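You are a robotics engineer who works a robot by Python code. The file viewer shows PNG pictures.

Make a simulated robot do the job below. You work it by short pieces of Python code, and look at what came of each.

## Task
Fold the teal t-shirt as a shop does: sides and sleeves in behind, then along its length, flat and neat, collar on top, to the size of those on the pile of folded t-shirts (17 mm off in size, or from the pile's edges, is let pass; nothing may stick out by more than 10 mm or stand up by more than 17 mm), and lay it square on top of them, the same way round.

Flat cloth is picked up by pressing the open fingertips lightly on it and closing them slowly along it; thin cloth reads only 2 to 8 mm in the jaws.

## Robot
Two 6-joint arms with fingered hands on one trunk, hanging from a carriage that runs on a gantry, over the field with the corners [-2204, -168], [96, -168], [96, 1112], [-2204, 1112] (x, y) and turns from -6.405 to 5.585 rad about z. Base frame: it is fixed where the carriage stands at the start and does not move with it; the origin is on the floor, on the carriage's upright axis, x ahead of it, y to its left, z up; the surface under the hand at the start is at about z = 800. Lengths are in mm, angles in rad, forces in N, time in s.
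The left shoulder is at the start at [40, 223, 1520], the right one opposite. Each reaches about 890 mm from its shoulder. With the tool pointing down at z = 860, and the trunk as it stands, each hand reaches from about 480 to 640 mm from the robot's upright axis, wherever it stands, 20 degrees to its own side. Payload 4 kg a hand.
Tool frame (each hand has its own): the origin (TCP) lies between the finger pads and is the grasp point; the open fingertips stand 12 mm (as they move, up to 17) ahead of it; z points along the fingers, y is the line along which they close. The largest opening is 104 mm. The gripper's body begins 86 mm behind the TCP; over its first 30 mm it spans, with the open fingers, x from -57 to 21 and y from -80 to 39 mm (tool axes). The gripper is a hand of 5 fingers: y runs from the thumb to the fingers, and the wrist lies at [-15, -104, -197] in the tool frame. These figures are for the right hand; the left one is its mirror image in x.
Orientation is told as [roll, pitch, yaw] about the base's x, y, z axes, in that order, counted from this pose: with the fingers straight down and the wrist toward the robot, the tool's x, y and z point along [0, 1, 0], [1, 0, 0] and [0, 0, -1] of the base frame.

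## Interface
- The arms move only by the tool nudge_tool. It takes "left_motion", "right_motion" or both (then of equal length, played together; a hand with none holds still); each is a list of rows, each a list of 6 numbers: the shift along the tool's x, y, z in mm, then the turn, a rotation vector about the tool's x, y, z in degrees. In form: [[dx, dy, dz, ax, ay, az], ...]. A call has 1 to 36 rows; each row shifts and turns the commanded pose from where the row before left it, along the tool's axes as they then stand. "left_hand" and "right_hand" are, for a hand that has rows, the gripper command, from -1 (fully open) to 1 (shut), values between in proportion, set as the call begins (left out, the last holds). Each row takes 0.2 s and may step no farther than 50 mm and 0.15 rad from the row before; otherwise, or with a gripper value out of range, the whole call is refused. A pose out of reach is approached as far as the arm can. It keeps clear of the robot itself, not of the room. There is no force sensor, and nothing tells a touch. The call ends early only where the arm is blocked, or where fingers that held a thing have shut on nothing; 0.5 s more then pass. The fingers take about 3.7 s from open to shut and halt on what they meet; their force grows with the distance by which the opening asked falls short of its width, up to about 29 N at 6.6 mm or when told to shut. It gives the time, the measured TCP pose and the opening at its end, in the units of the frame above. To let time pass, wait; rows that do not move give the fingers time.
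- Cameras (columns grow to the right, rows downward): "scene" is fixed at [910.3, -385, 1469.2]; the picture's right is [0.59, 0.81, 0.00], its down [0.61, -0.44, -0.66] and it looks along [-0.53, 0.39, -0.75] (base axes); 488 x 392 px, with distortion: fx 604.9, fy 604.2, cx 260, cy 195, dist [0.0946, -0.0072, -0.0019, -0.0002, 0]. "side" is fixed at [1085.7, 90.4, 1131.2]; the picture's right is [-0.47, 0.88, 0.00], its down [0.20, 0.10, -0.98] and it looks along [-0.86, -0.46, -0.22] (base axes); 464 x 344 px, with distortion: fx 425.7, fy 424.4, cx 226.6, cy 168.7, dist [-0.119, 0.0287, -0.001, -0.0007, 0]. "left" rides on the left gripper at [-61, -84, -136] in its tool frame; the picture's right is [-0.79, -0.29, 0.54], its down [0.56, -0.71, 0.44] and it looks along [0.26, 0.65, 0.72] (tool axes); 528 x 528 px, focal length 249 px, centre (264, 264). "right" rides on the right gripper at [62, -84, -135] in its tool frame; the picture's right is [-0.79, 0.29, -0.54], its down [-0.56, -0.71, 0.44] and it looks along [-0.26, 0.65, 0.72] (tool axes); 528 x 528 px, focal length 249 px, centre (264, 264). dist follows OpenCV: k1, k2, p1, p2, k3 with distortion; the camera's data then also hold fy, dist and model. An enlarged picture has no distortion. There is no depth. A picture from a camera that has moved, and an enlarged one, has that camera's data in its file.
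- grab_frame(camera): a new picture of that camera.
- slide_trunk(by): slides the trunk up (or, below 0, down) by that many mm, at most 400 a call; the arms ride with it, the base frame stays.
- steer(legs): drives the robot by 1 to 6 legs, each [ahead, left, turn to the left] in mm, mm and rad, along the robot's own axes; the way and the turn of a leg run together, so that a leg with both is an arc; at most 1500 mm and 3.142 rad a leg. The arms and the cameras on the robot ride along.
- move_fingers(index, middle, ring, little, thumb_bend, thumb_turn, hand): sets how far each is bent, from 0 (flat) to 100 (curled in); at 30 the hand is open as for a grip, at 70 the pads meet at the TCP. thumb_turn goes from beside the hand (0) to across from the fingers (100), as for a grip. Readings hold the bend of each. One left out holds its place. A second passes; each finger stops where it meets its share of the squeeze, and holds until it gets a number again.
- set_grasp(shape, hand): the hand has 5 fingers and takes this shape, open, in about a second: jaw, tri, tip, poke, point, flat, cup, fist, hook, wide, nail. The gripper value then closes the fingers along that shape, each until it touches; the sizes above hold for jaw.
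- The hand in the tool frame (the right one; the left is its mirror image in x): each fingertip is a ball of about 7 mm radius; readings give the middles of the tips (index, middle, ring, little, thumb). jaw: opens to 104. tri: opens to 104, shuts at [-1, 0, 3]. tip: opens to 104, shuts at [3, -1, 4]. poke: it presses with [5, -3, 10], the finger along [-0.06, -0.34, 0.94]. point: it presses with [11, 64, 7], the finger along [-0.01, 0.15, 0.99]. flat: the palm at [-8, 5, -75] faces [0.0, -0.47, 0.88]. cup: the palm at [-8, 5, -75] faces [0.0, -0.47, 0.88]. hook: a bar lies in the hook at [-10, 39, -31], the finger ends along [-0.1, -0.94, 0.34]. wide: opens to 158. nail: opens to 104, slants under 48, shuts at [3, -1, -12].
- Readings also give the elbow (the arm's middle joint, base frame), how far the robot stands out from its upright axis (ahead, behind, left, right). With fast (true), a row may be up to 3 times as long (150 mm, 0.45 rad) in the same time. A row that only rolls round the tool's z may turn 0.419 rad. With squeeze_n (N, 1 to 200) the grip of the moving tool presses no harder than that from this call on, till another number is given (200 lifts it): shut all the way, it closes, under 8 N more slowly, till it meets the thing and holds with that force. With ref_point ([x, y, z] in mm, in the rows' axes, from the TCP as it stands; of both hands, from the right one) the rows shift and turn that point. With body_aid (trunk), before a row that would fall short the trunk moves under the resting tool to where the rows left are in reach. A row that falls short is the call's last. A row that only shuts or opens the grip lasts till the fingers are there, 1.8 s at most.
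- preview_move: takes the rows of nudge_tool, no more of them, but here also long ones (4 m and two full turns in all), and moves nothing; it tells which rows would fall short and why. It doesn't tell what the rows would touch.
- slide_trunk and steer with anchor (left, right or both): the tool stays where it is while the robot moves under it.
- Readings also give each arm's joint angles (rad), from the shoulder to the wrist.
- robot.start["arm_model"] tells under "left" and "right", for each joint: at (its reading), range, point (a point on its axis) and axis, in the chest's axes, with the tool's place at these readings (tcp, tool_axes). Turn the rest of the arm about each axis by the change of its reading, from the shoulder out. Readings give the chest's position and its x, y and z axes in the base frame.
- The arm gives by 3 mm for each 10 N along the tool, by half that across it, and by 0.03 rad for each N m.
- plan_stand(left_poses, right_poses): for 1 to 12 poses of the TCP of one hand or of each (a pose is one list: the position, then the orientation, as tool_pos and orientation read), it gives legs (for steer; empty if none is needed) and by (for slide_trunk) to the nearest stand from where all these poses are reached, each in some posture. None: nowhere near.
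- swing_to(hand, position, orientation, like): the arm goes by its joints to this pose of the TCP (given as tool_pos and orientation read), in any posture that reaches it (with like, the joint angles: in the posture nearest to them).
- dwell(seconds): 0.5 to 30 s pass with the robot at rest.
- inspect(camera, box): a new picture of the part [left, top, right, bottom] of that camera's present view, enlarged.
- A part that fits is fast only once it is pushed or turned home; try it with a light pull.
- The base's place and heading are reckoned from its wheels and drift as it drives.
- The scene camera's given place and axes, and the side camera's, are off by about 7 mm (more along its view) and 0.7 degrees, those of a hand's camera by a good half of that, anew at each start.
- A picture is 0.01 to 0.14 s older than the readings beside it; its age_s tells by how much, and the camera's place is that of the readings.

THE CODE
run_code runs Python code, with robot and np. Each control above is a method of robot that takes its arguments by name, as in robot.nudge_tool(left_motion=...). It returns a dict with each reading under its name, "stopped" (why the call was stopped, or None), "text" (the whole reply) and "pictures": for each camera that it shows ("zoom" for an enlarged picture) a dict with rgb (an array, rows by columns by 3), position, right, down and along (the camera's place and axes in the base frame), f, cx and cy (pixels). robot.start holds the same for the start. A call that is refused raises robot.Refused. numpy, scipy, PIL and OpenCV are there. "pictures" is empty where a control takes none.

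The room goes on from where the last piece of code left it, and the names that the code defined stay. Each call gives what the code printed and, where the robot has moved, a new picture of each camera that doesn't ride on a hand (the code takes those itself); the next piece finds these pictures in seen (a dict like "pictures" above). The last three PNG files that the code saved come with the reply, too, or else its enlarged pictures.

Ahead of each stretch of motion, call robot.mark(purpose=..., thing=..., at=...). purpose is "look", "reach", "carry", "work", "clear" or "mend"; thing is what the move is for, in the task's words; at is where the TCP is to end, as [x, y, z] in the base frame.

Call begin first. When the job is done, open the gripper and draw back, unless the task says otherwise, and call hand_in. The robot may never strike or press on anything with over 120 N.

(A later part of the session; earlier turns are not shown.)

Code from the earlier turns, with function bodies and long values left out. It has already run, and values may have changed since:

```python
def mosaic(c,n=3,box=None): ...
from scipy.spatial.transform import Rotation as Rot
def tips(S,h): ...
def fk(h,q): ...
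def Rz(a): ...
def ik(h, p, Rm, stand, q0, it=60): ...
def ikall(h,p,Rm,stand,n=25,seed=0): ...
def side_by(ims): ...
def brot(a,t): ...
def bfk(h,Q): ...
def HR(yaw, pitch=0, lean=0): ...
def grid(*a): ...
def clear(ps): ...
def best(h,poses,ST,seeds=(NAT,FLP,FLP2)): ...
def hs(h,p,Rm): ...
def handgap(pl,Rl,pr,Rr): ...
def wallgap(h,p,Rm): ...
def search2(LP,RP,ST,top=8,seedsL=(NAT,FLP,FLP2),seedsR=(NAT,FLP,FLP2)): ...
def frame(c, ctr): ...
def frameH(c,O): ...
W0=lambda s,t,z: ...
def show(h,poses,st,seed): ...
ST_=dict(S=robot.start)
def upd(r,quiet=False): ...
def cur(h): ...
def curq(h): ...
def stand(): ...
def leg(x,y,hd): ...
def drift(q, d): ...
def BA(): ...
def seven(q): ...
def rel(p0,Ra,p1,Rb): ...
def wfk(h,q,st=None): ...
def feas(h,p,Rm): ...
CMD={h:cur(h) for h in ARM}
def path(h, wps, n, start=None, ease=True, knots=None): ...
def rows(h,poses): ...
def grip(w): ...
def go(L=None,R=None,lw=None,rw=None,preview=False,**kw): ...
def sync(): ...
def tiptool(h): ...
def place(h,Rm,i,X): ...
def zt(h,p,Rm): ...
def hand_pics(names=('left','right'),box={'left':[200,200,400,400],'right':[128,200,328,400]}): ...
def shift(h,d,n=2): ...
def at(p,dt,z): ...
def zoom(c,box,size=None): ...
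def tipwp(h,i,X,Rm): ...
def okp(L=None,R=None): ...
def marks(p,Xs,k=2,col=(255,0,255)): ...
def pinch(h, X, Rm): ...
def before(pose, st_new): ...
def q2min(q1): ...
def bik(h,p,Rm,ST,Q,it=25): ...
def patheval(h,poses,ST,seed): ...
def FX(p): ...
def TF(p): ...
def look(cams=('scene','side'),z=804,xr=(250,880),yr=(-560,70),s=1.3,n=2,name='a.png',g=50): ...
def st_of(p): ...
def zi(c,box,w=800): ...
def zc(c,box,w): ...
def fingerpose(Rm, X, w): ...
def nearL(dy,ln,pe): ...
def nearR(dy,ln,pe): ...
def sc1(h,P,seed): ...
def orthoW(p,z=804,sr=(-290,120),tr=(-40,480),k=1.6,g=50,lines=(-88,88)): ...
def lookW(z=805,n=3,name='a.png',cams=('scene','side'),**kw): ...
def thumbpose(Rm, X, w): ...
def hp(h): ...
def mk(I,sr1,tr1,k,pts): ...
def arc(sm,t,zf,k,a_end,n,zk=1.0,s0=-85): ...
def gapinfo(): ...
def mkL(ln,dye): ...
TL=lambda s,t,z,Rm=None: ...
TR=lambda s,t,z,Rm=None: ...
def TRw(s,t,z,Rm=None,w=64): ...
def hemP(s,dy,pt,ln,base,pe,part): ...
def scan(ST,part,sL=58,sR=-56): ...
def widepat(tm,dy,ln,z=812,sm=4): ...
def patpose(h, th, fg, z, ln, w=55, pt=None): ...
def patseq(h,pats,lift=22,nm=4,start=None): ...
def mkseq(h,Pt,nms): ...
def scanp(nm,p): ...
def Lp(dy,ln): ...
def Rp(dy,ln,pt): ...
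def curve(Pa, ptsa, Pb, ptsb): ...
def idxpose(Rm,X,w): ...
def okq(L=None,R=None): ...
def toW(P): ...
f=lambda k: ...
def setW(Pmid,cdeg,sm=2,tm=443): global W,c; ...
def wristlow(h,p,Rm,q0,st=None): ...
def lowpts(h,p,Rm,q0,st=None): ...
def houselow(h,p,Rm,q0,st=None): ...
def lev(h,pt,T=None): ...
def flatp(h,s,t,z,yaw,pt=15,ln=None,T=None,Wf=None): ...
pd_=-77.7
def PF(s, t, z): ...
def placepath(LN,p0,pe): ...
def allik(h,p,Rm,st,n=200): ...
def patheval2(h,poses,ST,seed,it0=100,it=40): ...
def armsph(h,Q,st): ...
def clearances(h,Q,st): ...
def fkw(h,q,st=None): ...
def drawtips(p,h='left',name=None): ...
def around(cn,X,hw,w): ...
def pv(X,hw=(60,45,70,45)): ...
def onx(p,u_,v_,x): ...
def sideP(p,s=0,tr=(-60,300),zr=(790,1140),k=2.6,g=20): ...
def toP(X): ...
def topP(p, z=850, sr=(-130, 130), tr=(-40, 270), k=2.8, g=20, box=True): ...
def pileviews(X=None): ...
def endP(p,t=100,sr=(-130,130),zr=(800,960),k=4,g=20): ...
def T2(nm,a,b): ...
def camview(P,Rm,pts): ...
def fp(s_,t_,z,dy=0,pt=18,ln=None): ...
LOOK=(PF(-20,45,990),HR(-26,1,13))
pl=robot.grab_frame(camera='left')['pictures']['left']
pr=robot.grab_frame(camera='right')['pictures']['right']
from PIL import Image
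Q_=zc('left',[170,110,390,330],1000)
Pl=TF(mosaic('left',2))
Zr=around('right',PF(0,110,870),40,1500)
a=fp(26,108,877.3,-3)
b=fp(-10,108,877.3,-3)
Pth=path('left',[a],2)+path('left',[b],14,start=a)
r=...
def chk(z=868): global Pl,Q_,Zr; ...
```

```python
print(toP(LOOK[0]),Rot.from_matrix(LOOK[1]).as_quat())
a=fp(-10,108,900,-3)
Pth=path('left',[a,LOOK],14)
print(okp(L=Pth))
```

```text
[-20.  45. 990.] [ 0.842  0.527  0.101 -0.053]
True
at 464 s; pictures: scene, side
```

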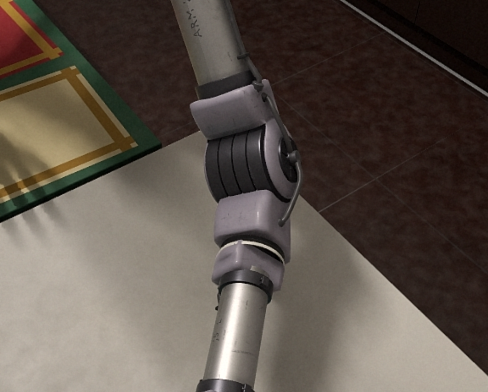

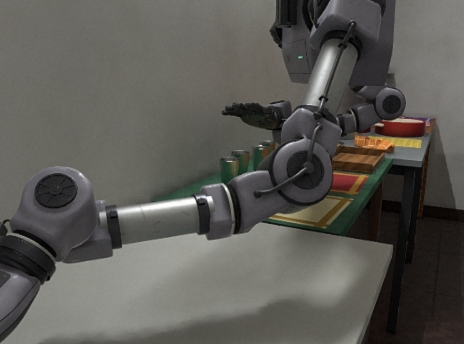

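```python
robot.mark(purpose='look',thing='teal t-shirt',at=list(LOOK[0]))
r=go(L=Pth)
def lookP(z=880):
    global Zr,Pl
    Zr=around('right',PF(0,110,870),40,1500); Pl=TF(mosaic('left',2))
    sideP(Zr,tr=(-50,270),zr=(790,960),k=4).save('n1.png')
    side_by([Image.fromarray(Pl['rgb']).resize((900,900),Image.BICUBIC),topP(Pl,z,sr=(-120,150),k=3.3)]).save('n2.png'); print(toP(Pl['position']))
lookP(878)
```

```text
t 467.5 stopped None base [97.7, -167.0, -1.011] chest [96.3, -163.8, 1250.0] hd -57.71
  left [1009.6, -198.0, 990.0] [ 13.   -0.8 -26.2] w 96.0 q [ 0.65  0.88  1.09  0.4  -1.25  0.1 ]
  right [166.3, -317.7, 964.7] [ 15.8 -47.8 -11.9] w 96.0 q [-1.02 -0.04  2.38 -1.56  1.05  1.56]
   left meas-cmd [-0.4  0.2  0. ] [ 0.1  0.2 -0.2] tips [[1086.7, -257.6, 1012.6], [1106.6, -239.8, 1012.3], [1109.1, -214.2, 1022.5], [1038.0, -268.1, 1027.7]]
[-143.834   61.047 1112.598]
at 467 s; pictures: scene, side, n1.png, n2.png
```

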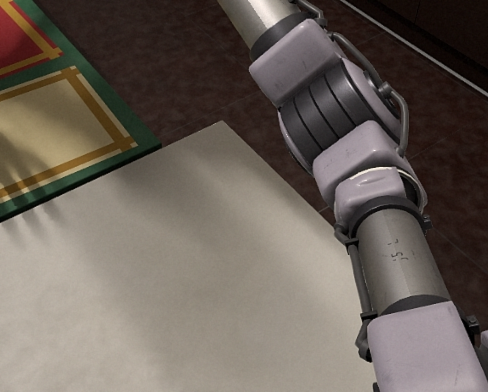

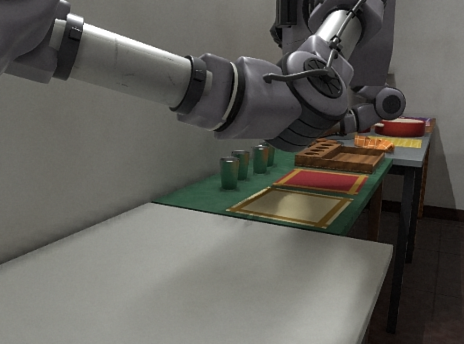

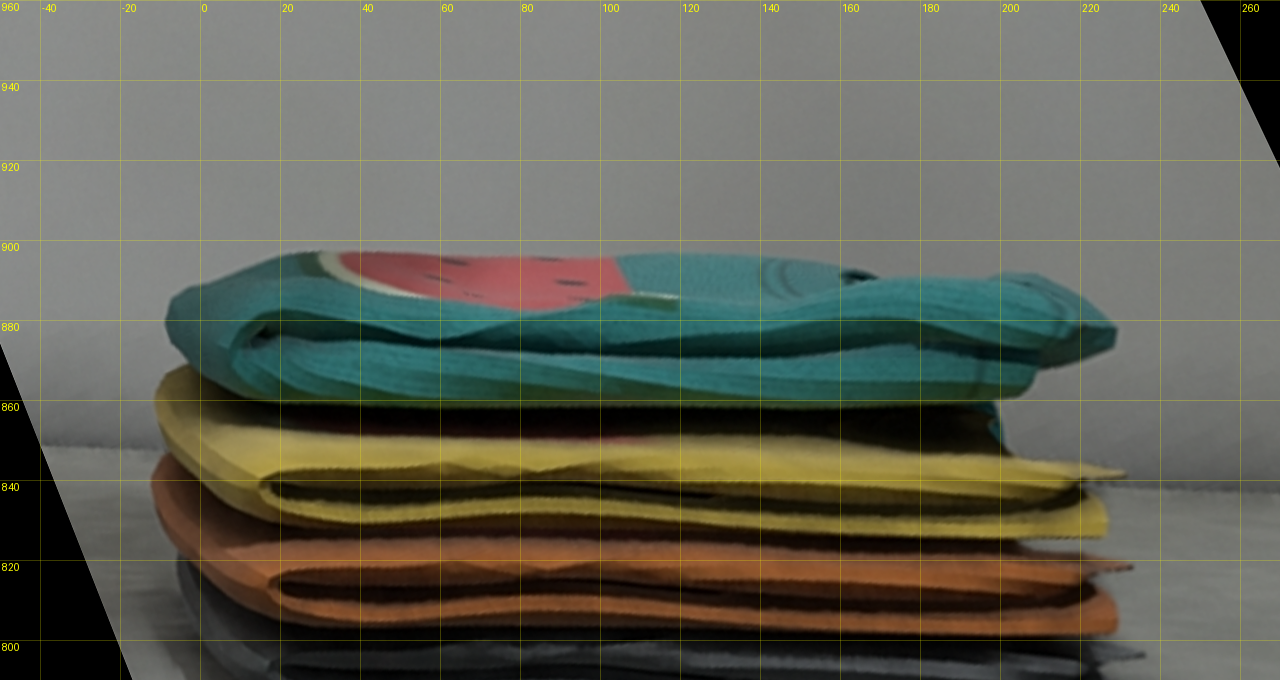

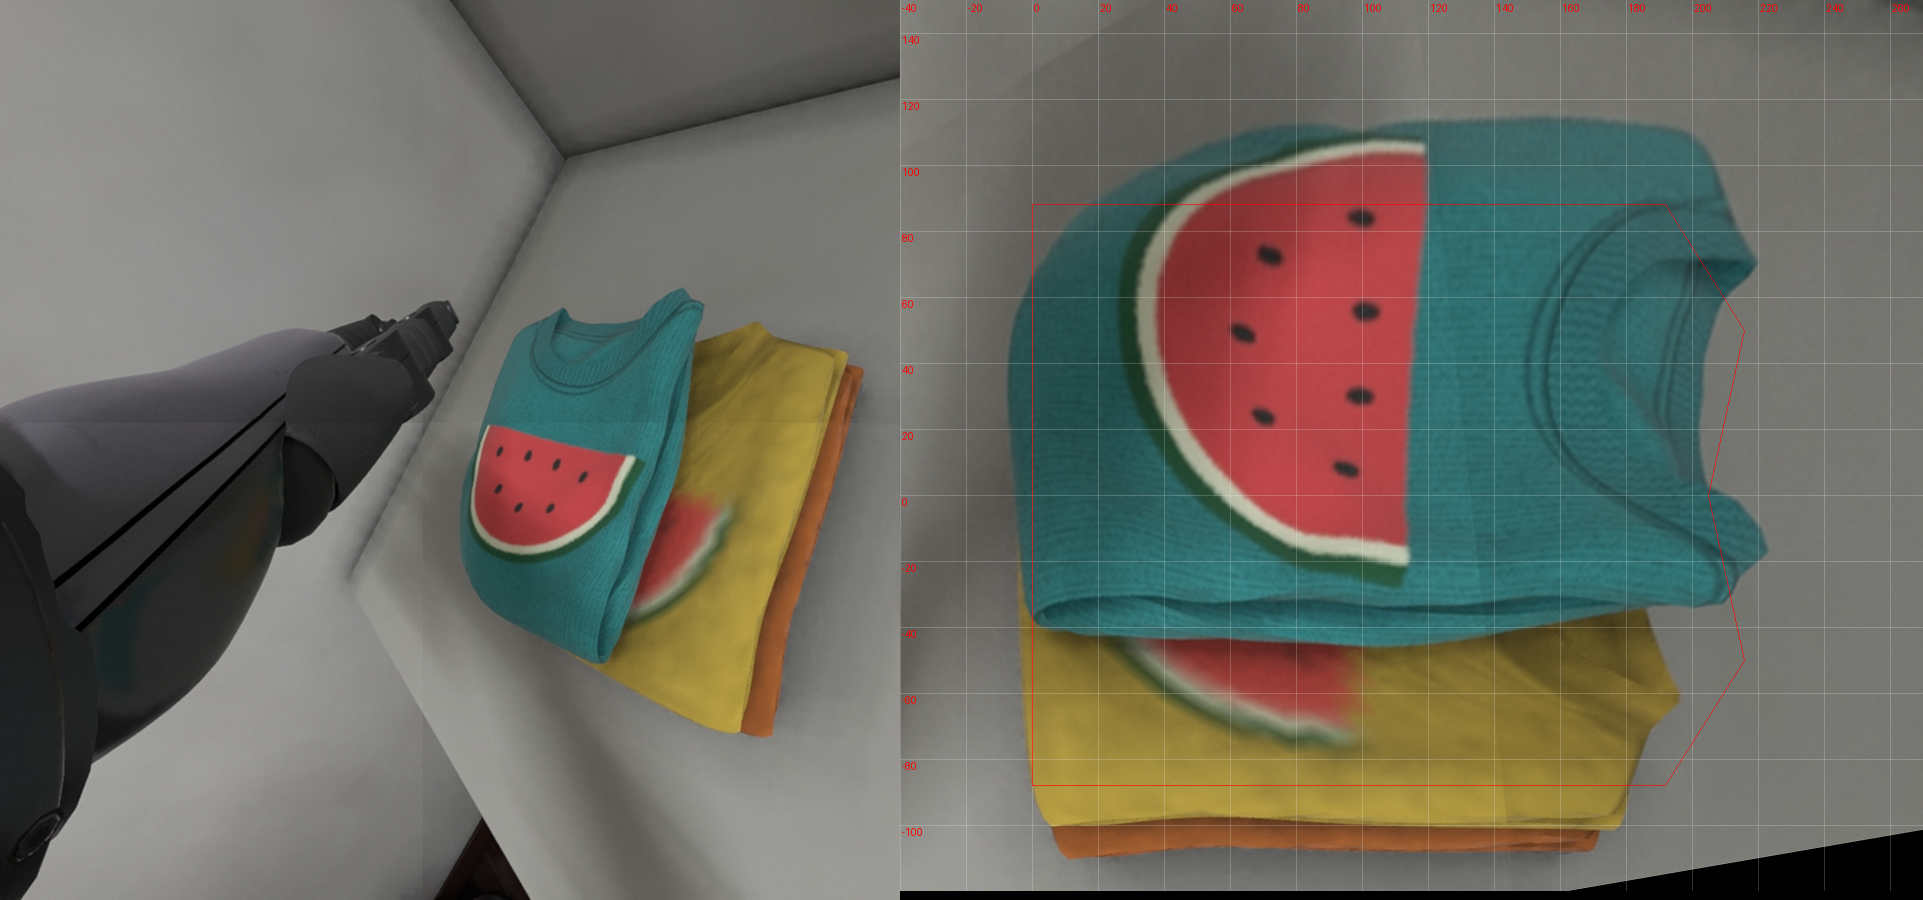

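```python
import linecache
ks=[k for k in linecache.cache if not k.startswith('/usr') and 'site-packages' not in k]
print(len(ks),ks[:3],ks[-3:])
print(thumbpose.__code__.co_filename, gapinfo.__code__.co_filename, fp.__code__.co_filename, PF.__code__.co_filename)
```

```text
232 ['code0', 'code1', 'code2'] ['code229', 'code230', 'code231']
code90 code95 code219 code176
at 467 s; pictures: none, as the robot has not moved
```

```python
yw=pd_+90
def pinchpose(sf,t_,w,zt=872.0,pt=25,dy=0,ln=0):
    Rm=HR(yw+dy,pt,ln); th=Rm@np.array([0,-(w/2+8),2.8]); fg=Rm@np.array([0,w/2+7,3.5])
    P=PF(sf,t_,0)-fg; P[2]=zt-th[2]; return P,Rm
for pt in (20,25,30,35):
    ps=[pinchpose(-5,112,36,pt=pt),pinchpose(-5,112,9,pt=pt),pinchpose(-62,112,9,876,pt=pt)]
    e=patheval2('left',[LOOK]+path('left',[(ps[0][0]+[0,0,50],ps[0][1])],5)+ps,[stand()],curq('left'))
    print(pt,e['score'],e['Q'][-1].round(2),houselow('left',*ps[-1],e['Q'][-1,0]))
    P,Rm=ps[0]; print('  thumb',toP(P+Rm@[0,-26,2.8]).round(1),'fing',toP(P+Rm@[0,25,3.5]).round(1),'cam',toP(P+Rm@[-61,-84,-136]).round(0))
print(ST_['S'].keys())
```

```text
20 [1.701] [[ 0.49  0.54  1.04 -0.42 -1.08  1.19]] ([([844.0, -253.0], 1076), ([769.0, -339.0], 936)], array([ 0.49,  0.54,  1.04, -0.42, -1.08,  1.19]), array([1004.,  979.]))
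  thumb [-53.2 112.  872. ] fing [ -5.  112.  888.8] cam [-155.  173.  983.]
25 [1.769] [[ 0.46  0.52  1.04 -0.54 -1.04  1.27]] ([([828.0, -264.0], 1072), ([761.0, -333.0], 920)], array([ 0.46,  0.52,  1.04, -0.54, -1.04,  1.27]), array([996., 968.]))
  thumb [-51.5 112.  872. ] fing [ -5.  112.  892.9] cam [-163.  173.  973.]
30 [1.728] [[ 0.43  0.51  1.03 -0.66 -1.    1.36]] ([([814.0, -275.0], 1066), ([754.0, -326.0], 904)], array([ 0.43,  0.51,  1.03, -0.66, -1.  ,  1.36]), array([990., 958.]))
  thumb [-49.5 112.  872. ] fing [ -5.  112.  896.9] cam [-169.  173.  963.]
35 [1.636] [[ 0.41  0.5   1.   -0.8  -0.96  1.47]] ([([800.0, -288.0], 1059), ([750.0, -318.0], 888)], array([ 0.41,  0.5 ,  1.  , -0.8 , -0.96,  1.47]), array([985., 948.]))
  thumb [-47.2 112.  872. ] fing [ -5.  112.  900.7] cam [-174.  173.  952.]
dict_keys(['stopped', 'text', 'time_s', 'left_tool_pos', 'left_orientation', 'left_grip_width', 'left_shape', 'left_bend', 'left_fingertips', 'left_joint angles', 'left_elbow', 'right_tool_pos', 'right_orientation', 'right_grip_width', 'right_shape', 'right_bend', 'right_fingertips', 'right_joint angles', 'right_elbow', "left joints allow a turn about the tool's z of", 'trunk travel left (down, up)', 'robot x, y, heading', 'stands out', 'chest position', 'chest axes', 'pictures'])
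at 467 s; pictures: none, as the robot has not moved
```

```python
A=pinchpose(-5,112,40,872.3)
L=path('left',[(A[0]+[-3,3,48],HR(yw-6,21,2)),(A[0]+[0,0,14],A[1]),A],18,knots=[0,.52,.8,1])
if okp(L):
    robot.mark(purpose='reach',thing='near edge of the teal t-shirt on the pile',at=list(map(float,A[0])))
    upd(robot.set_grasp(shape='jaw',hand='left'),quiet=True)
    r=go(L,lw=40); print(toP(tips(r,'left')).round(1).tolist())
def chk2():
    global Zr,Ql
    X=CMD['left'][0]
    Ql=around('left',X,110,1000); Image.fromarray(Ql['rgb']).save('n1.png')
    Zr=around('right',PF(0,110,870),40,1500)
    sideP(Zr,tr=(-50,270),zr=(790,960),k=4).save('n2.png')
chk2()
```

```text
t 472.4 stopped None base [97.7, -167.0, -1.011] chest [96.4, -164.0, 1250.0] hd -57.70
  left [1013.6, -265.9, 887.3] [ -0.1 -25.   12.4] w 39.7 q [ 0.6   0.55  0.8  -0.56 -0.9   1.27]
  right [166.4, -318.0, 964.8] [ 15.8 -47.8 -11.8] w 96.0 q [-1.02 -0.04  2.38 -1.56  1.05  1.56]
   left meas-cmd [-0.   0.1  0.6] [-0.1 -0.   0. ] tips [[1041.4, -268.4, 894.9], [1037.1, -249.9, 895.1], [1031.8, -233.2, 898.6], [990.1, -270.7, 872.9]]
[[-4.3, 120.2, 894.9], [-4.6, 101.2, 895.1], [-6.2, 83.8, 898.6], [-11.1, 63.1, 910.4], [-54.9, 111.5, 872.9]]
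at 472 s; pictures: scene, side, n1.png, n2.png
```

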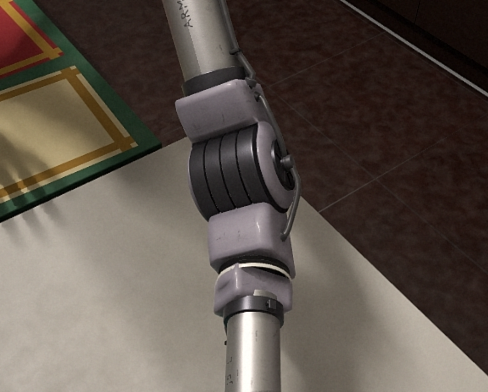

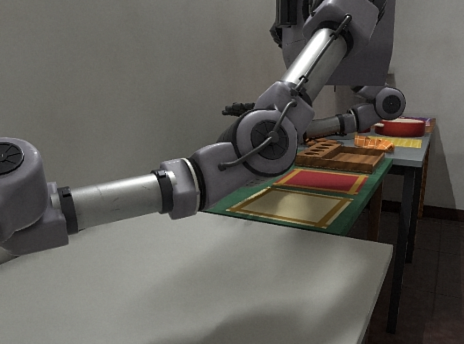

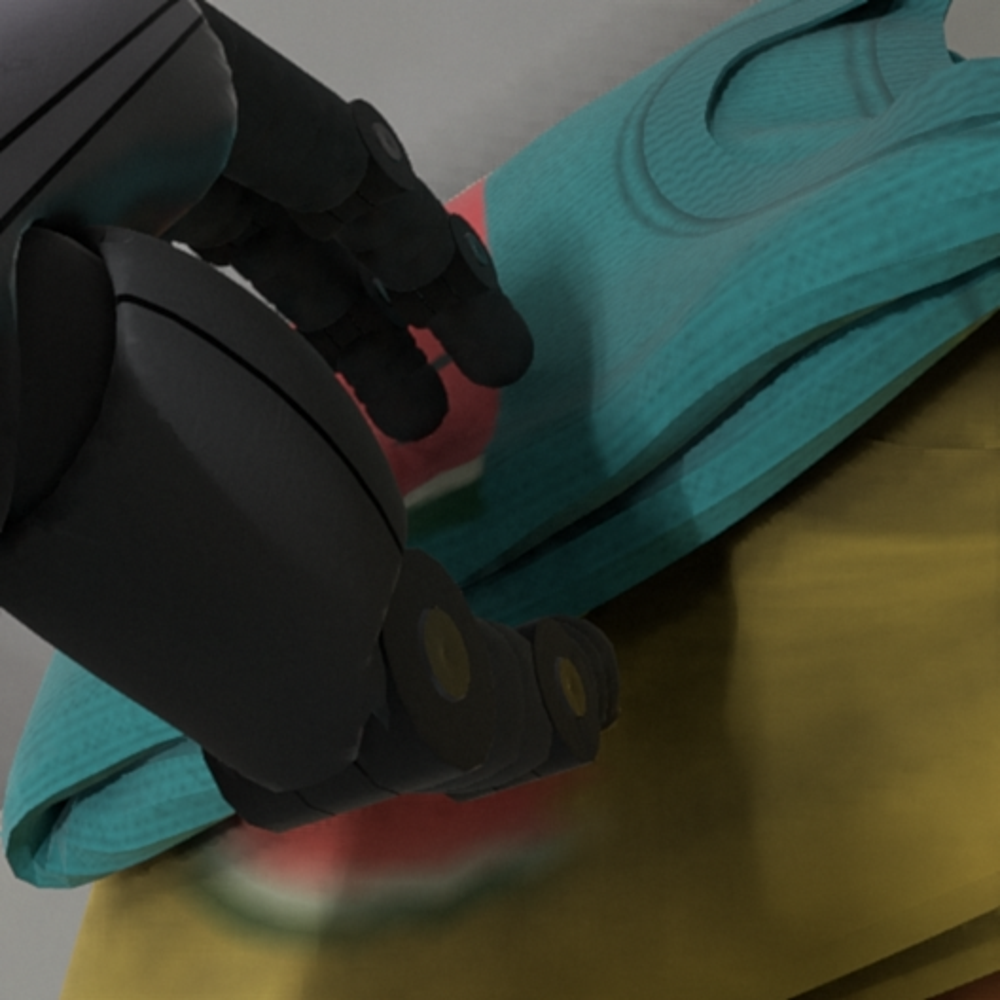

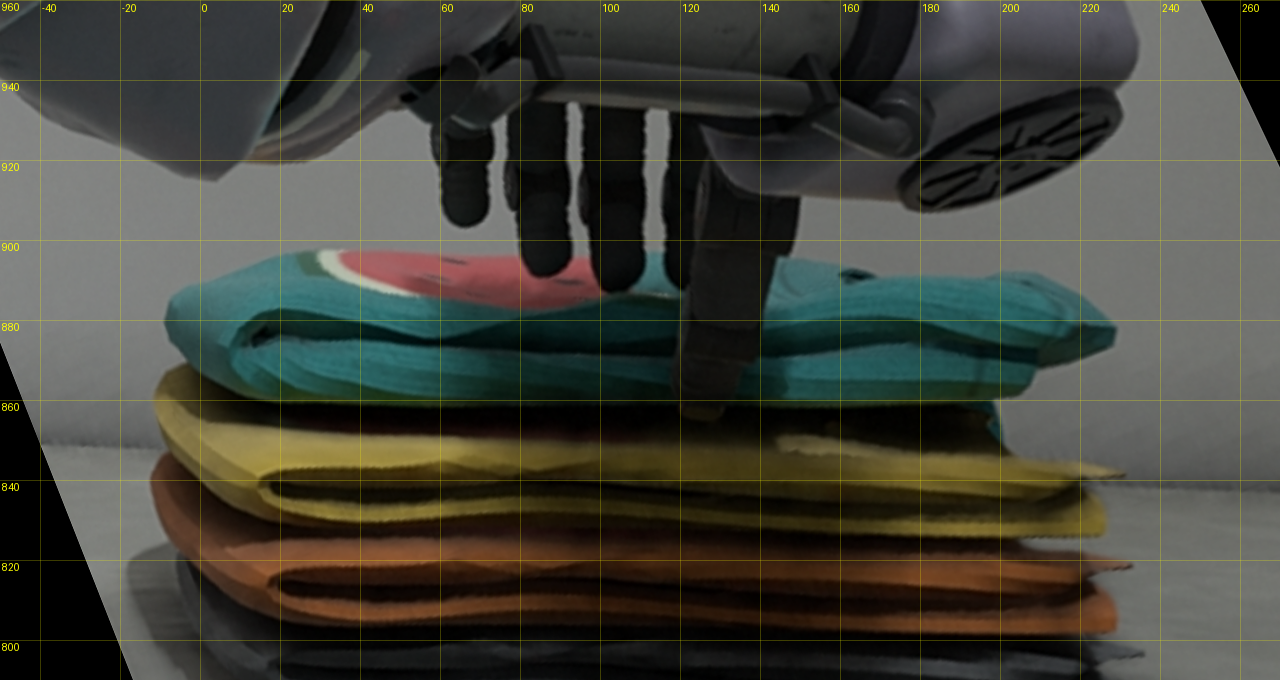

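```python
L=[pinchpose(-5,112,w,872.6) for w in (34,28,22.5,17,12.5,10,10,10,10,10,10)]
robot.mark(purpose='mend',thing='near edge of the teal t-shirt, pinched',at=list(map(float,L[-1][0])))
r=go(L,lw=0); gapinfo(); print(toP(tips(r,'left')).round(1).tolist(), r['left_bend'])
chk2()
```

```text
t 474.6 stopped None base [97.6, -167.0, -1.011] chest [96.6, -164.0, 1250.0] hd -57.70
  left [1027.5, -262.7, 883.2] [ -0.1 -25.1  12.4] w 0.0 q [ 0.65  0.55  0.68 -0.6  -0.83  1.3 ]
  right [166.7, -317.9, 964.7] [ 15.8 -47.8 -11.8] w 96.0 q [-1.02 -0.04  2.38 -1.56  1.05  1.56]
   left meas-cmd [0.6 0.4 2.6] [-0.1 -0.1  0. ] tips [[1033.8, -267.3, 881.6], [1031.6, -252.2, 880.2], [1023.1, -236.9, 882.0], [1016.6, -263.4, 874.5]]
left thumb-index 19.0 thumb-middle 19.6 0.0
right thumb-index 50.6 thumb-middle 74.8 96.0
[[-11.5, 117.5, 881.6], [-10.5, 102.3, 880.2], [-15.5, 85.5, 882.0], [-21.1, 68.9, 895.0], [-27.5, 110.0, 874.5]] [69.0, 70.0, 71.0, 72.0, 70.0, 100.0]
at 475 s; pictures: scene, side, n1.png, n2.png
```

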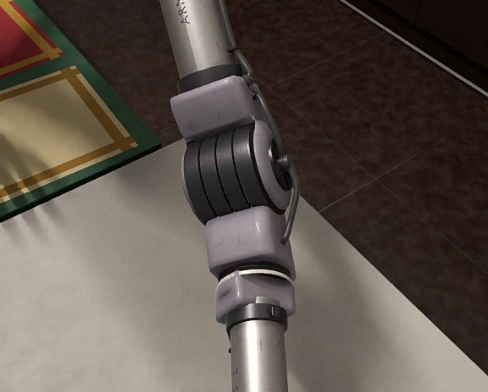

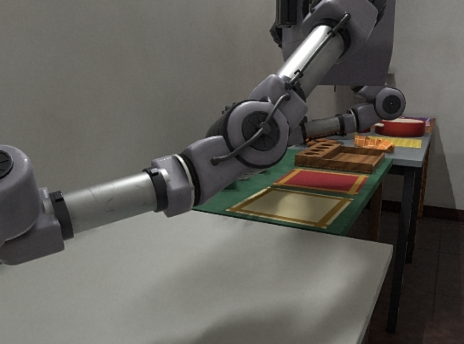

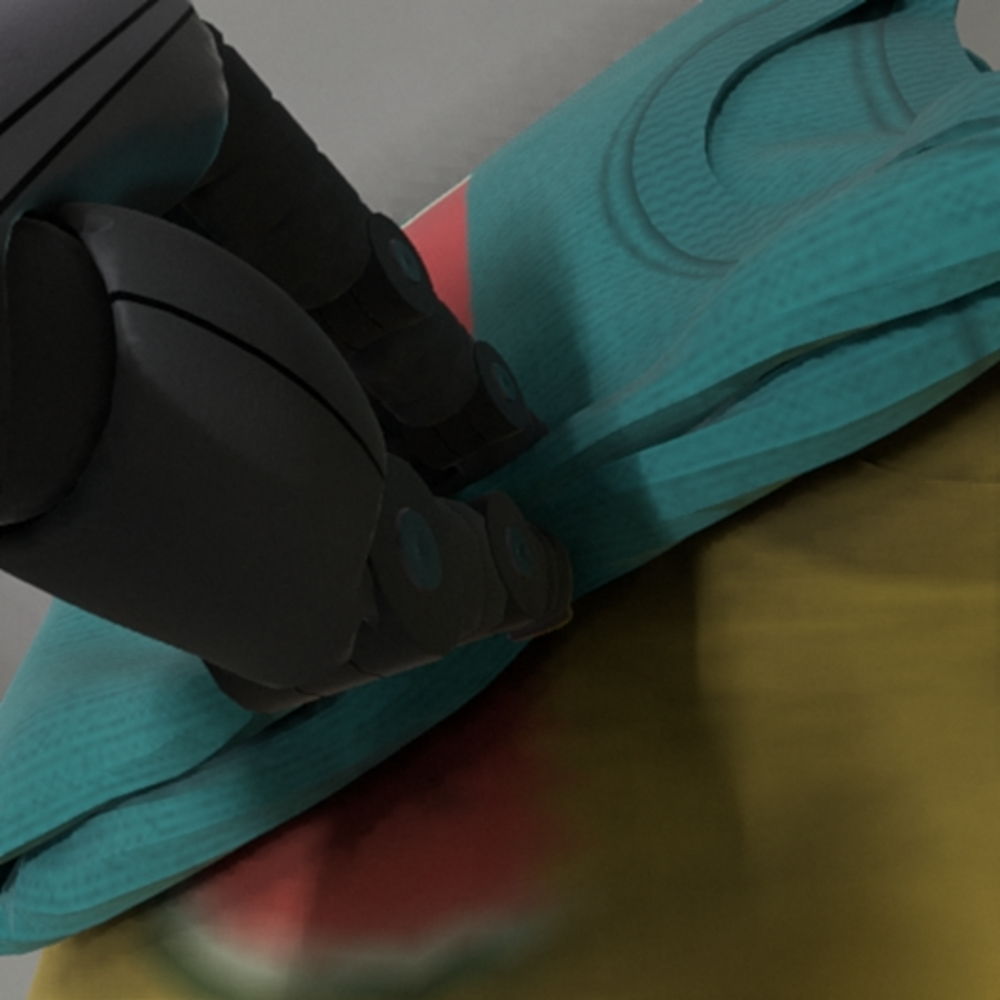

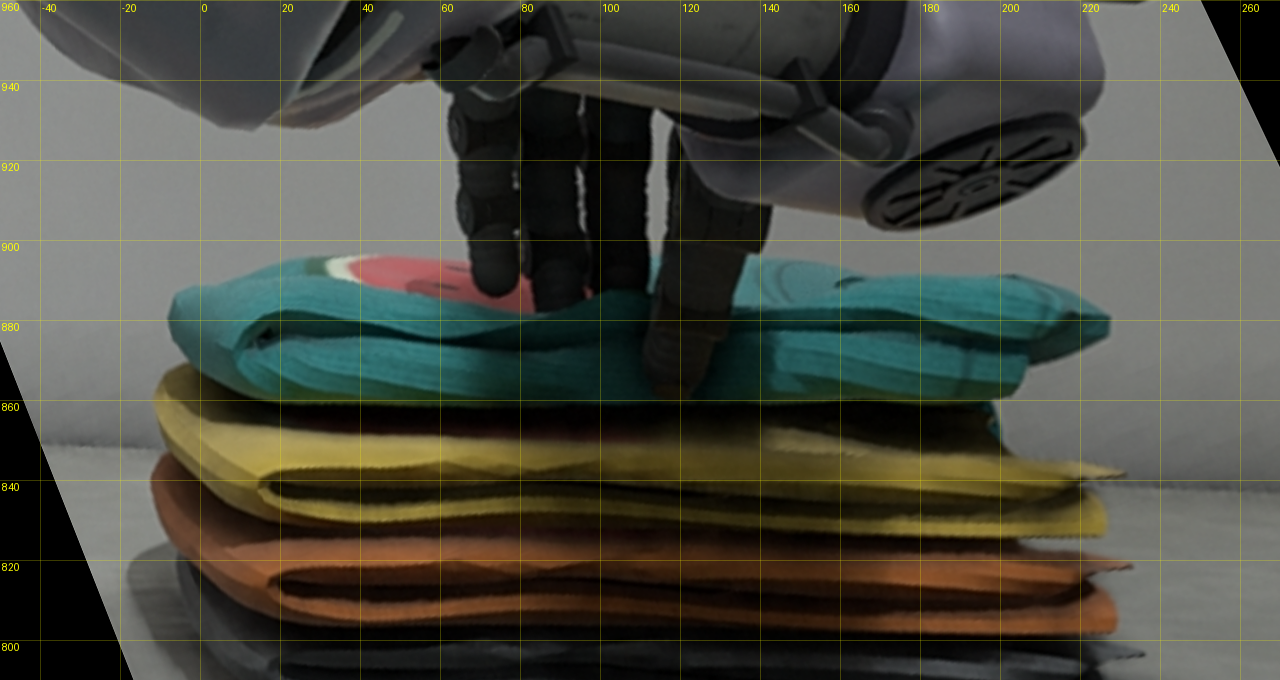

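```python
P0,Rp=CMD['left']; es=PF(1,0,0)-PF(0,0,0); et_=PF(0,1,0)-PF(0,0,0)
L=path('left',[(P0+[0,0,6]-es*3,Rp),(P0+[0,0,8]-es*22,Rp)],8)
robot.mark(purpose='mend',thing='teal t-shirt, drawn square onto the pile',at=list(map(float,P0+[0,0,8]-es*55)))
r=go(L); gapinfo(); print(toP(tips(r,'left')).round(1).tolist(), r['left_bend'])
def chk3(z=872):
    global Zr,Pl
    Pl=TF(mosaic('left',2))
    side_by([Image.fromarray(Pl['rgb'][200:900,200:900]).resize((900,900),Image.BICUBIC),topP(Pl,z,sr=(-120,150),k=3.3)]).save('n1.png')
    Zr=around('right',PF(0,110,870),40,1500)
    sideP(Zr,tr=(-50,270),zr=(790,960),k=4).save('n2.png'); print(toP(Pl['position']))
chk3()
```

```text
t 476.7 stopped None base [97.7, -167.0, -1.011] chest [96.5, -164.0, 1250.0] hd -57.70
  left [1005.4, -267.6, 889.5] [ -0.1 -25.   12.5] w 0.0 q [ 0.56  0.55  0.87 -0.55 -0.94  1.26]
  right [166.6, -318.0, 964.8] [ 15.8 -47.8 -11.8] w 96.0 q [-1.02 -0.04  2.38 -1.56  1.05  1.56]
   left meas-cmd [-0.   0.2  0.9] [-0.1 -0.   0.1] tips [[1011.7, -272.1, 887.8], [1009.5, -257.1, 886.5], [1000.9, -241.8, 888.3], [994.4, -268.3, 880.8]]
left thumb-index 19.0 thumb-middle 19.6 0.0
right thumb-index 50.6 thumb-middle 74.8 96.0
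[[-34.1, 117.6, 887.8], [-33.1, 102.4, 886.5], [-38.2, 85.6, 888.3], [-43.8, 69.0, 901.3], [-50.2, 110.1, 880.8]] [69.0, 70.0, 71.0, 72.0, 69.0, 100.0]
[-175.88   171.227  981.305]
at 478 s; pictures: scene, side, n1.png, n2.png
```

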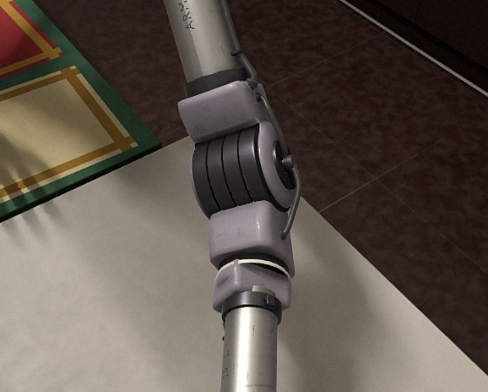

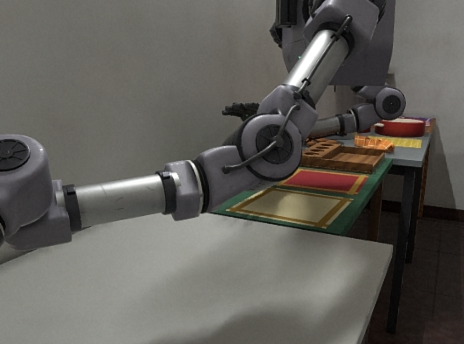

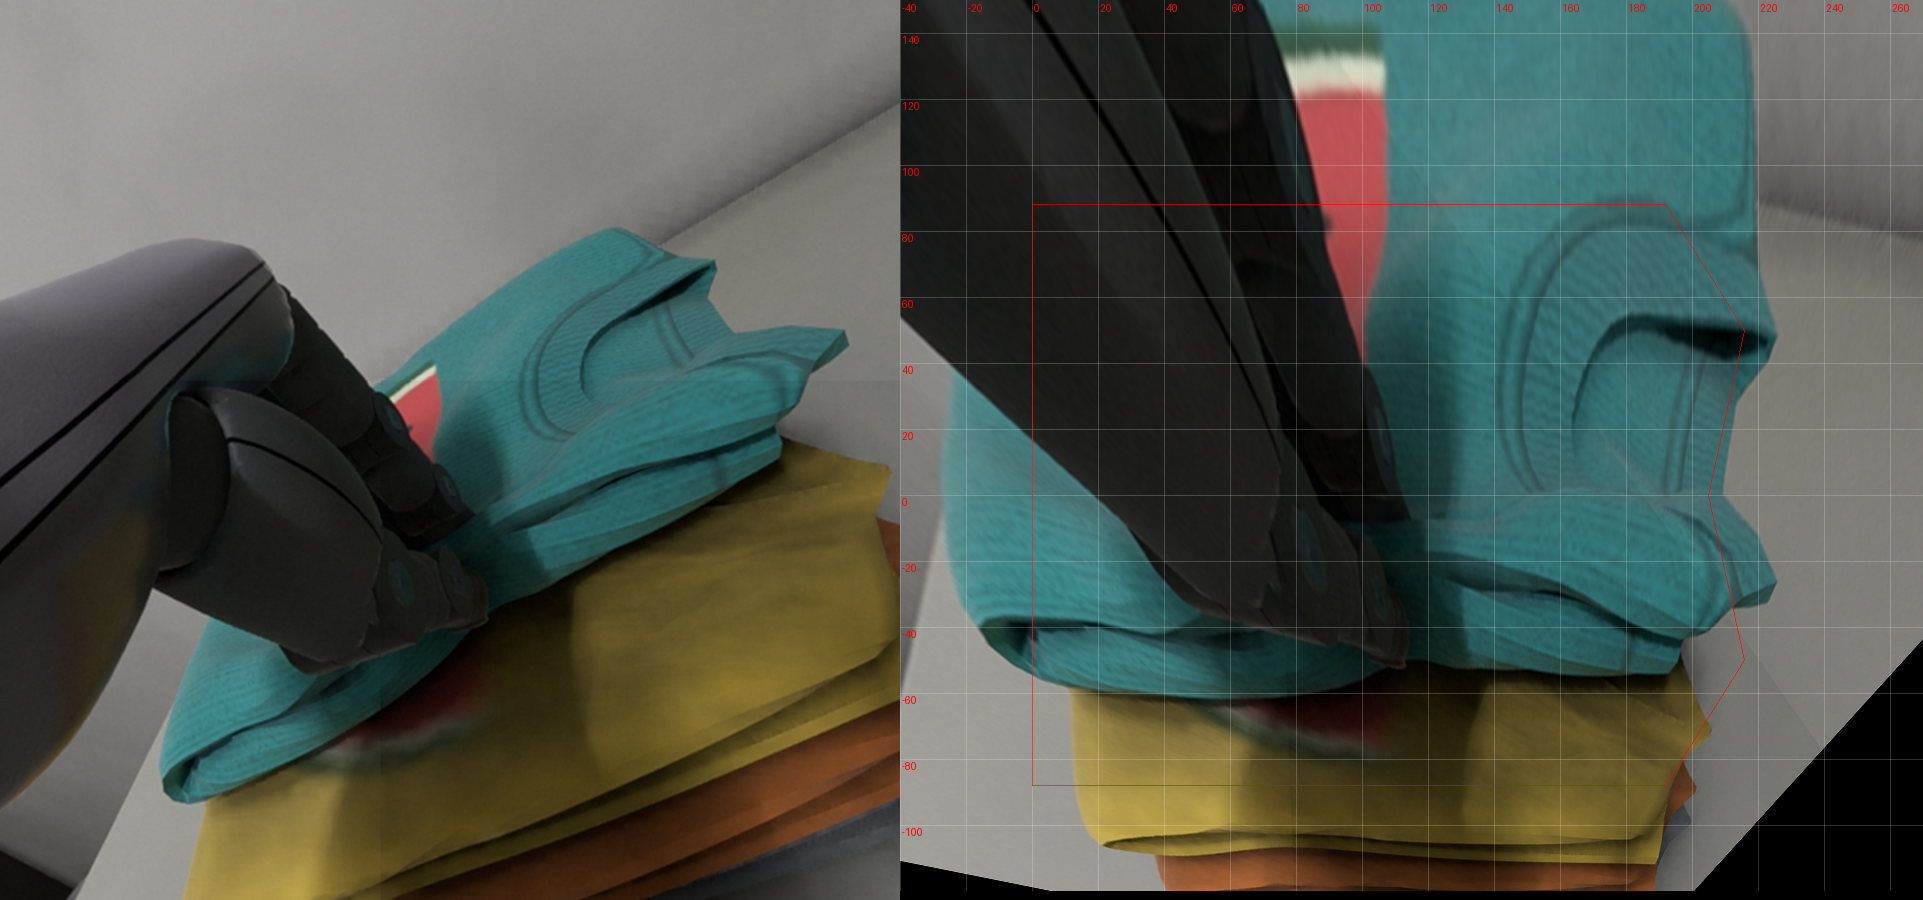

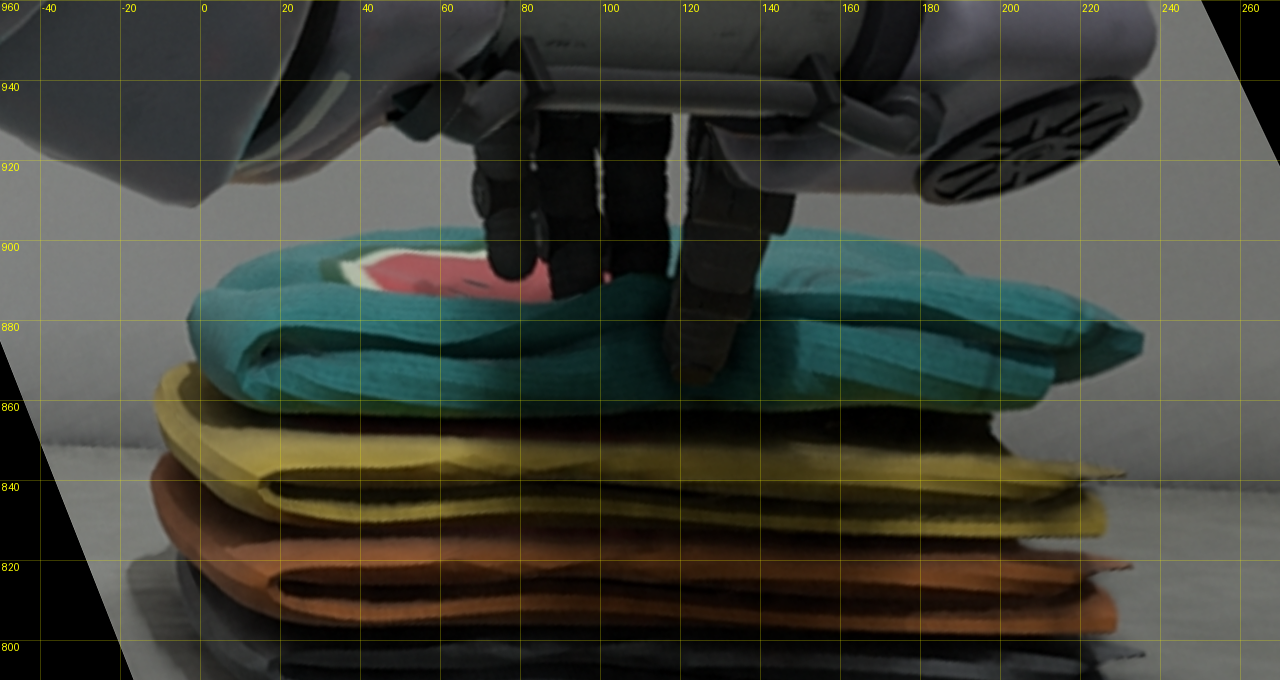

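```python
P1,Rp=CMD['left']
L=path('left',[(P1-es*32-et_*4,Rp)],10)
r=go(L); gapinfo(); print(toP(tips(r,'left')).round(1).tolist(), r['left_bend'])
Pl_prev=Pl
chk3()
```

```text
t 480.3 stopped None base [97.7, -167.0, -1.011] chest [96.5, -163.9, 1250.0] hd -57.70
  left [973.7, -270.4, 889.5] [ -0.1 -25.1  12.4] w 0.0 q [ 0.45  0.54  1.06 -0.52 -1.05  1.26]
  right [166.5, -317.9, 964.8] [ 15.8 -47.8 -11.8] w 96.0 q [-1.02 -0.04  2.38 -1.56  1.05  1.56]
   left meas-cmd [0.4 0.3 0.9] [-0.1 -0.1  0.1] tips [[980.2, -274.8, 887.4], [977.8, -259.9, 886.5], [969.2, -244.6, 888.3], [964.7, -272.0, 880.6]]
left thumb-index 17.1 thumb-middle 18.7 0.0
right thumb-index 50.6 thumb-middle 74.8 96.0
[[-65.5, 113.5, 887.4], [-64.7, 98.4, 886.5], [-69.7, 81.6, 888.3], [-75.4, 65.0, 901.3], [-80.0, 107.4, 880.6]] [69.0, 70.0, 71.0, 72.0, 69.0, 100.0]
[-207.255  167.251  981.004]
at 481 s; pictures: scene, side, n1.png, n2.png
```

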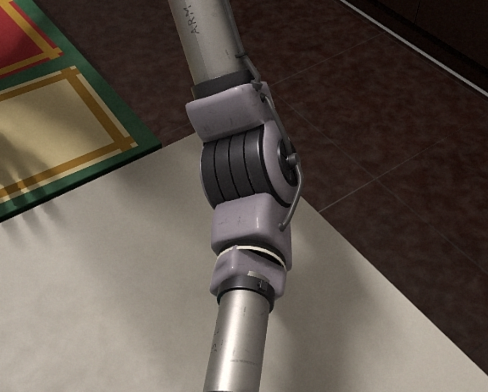

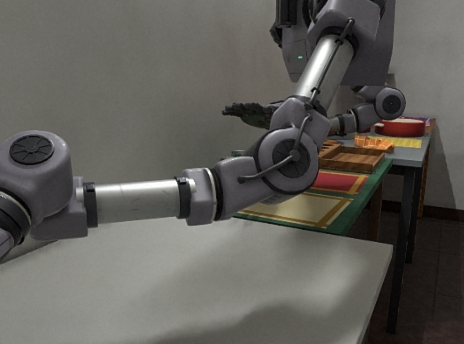

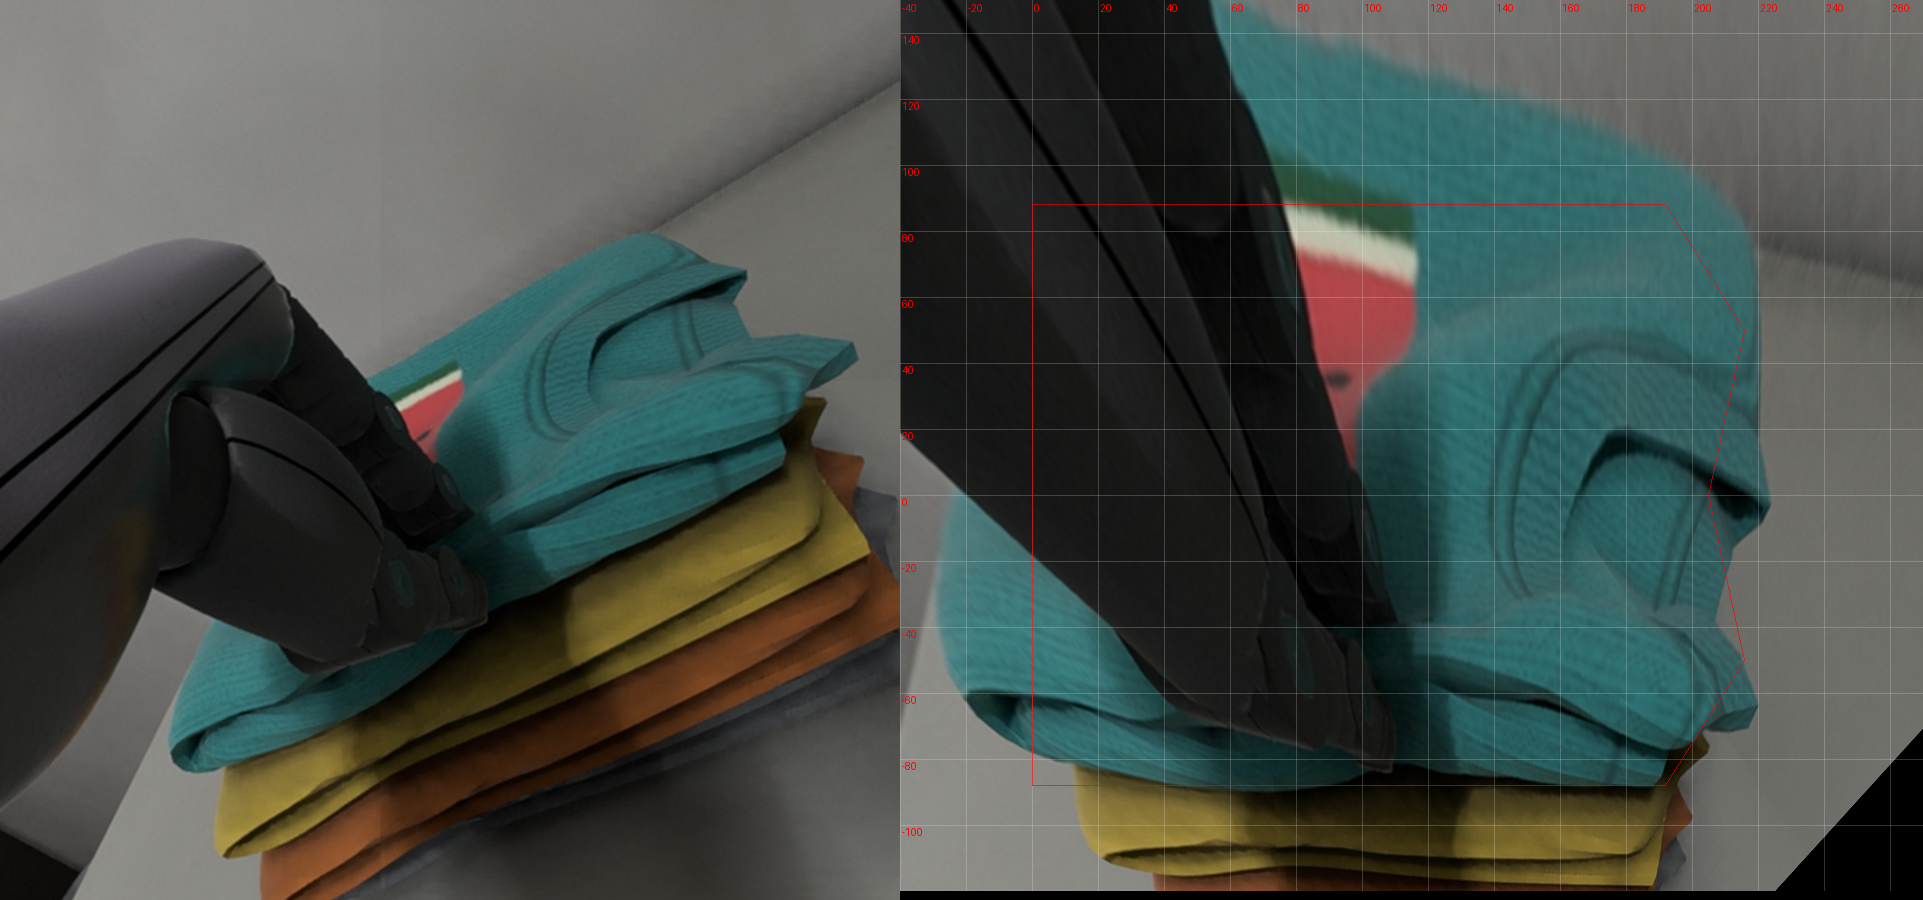

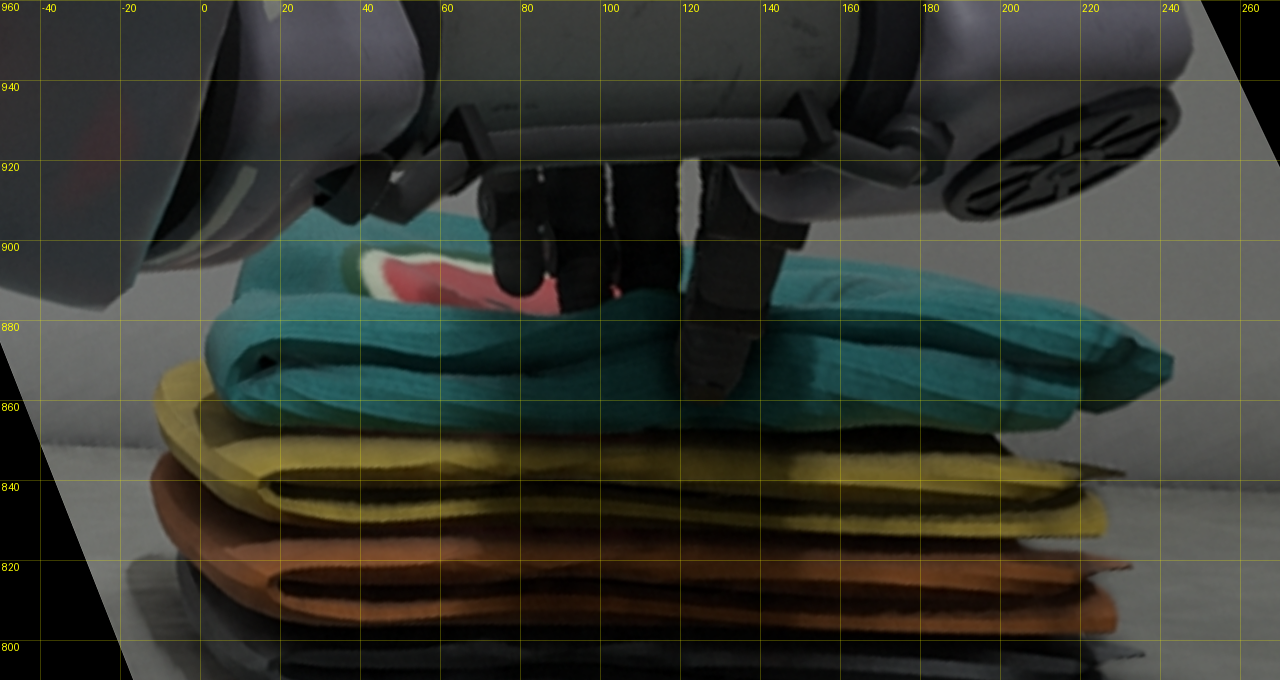

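```python
P1,Rp=CMD['left']; print(toP(P1).round(1), toP(pinchpose(-60,108,10,877)[0]).round(1))
L1=[pinchpose(sf,108,w,zt) for sf,w,zt in ((-60.5,10,878.5),(-62,14,877),(-63,19,876.5),(-64,24,876.5),(-64,29,877),(-64,34,880))]
L2=path('left',[(L1[-1][0]+[-2,0,30],Rp),LOOK],12,start=L1[-1])
if okp(L1+L2):
    robot.mark(purpose='clear',thing='teal t-shirt on the pile',at=list(map(float,LOOK[0])))
    r=go(L1+L2,lw=104)
    lookP(878)
```

```text
[-71.4 108.  888.6] [-72.4 108.  885. ]
t 484.6 stopped None base [97.7, -167.0, -1.011] chest [96.4, -164.0, 1250.0] hd -57.70
  left [1010.0, -197.7, 990.4] [ 12.8  -1.1 -25.9] w 101.8 q [ 0.64  0.89  1.1   0.41 -1.25  0.1 ]
  right [166.4, -317.9, 964.7] [ 15.8 -47.8 -11.9] w 96.0 q [-1.02 -0.04  2.38 -1.56  1.05  1.56]
   left meas-cmd [-0.   0.5  0.4] [-0.2  0.   0.1] tips [[1058.4, -231.7, 987.1], [1067.4, -213.8, 989.7], [1076.5, -197.1, 998.8], [955.8, -171.6, 987.3]]
[-143.668   60.647 1112.887]
at 485 s; pictures: scene, side, n1.png, n2.png
```

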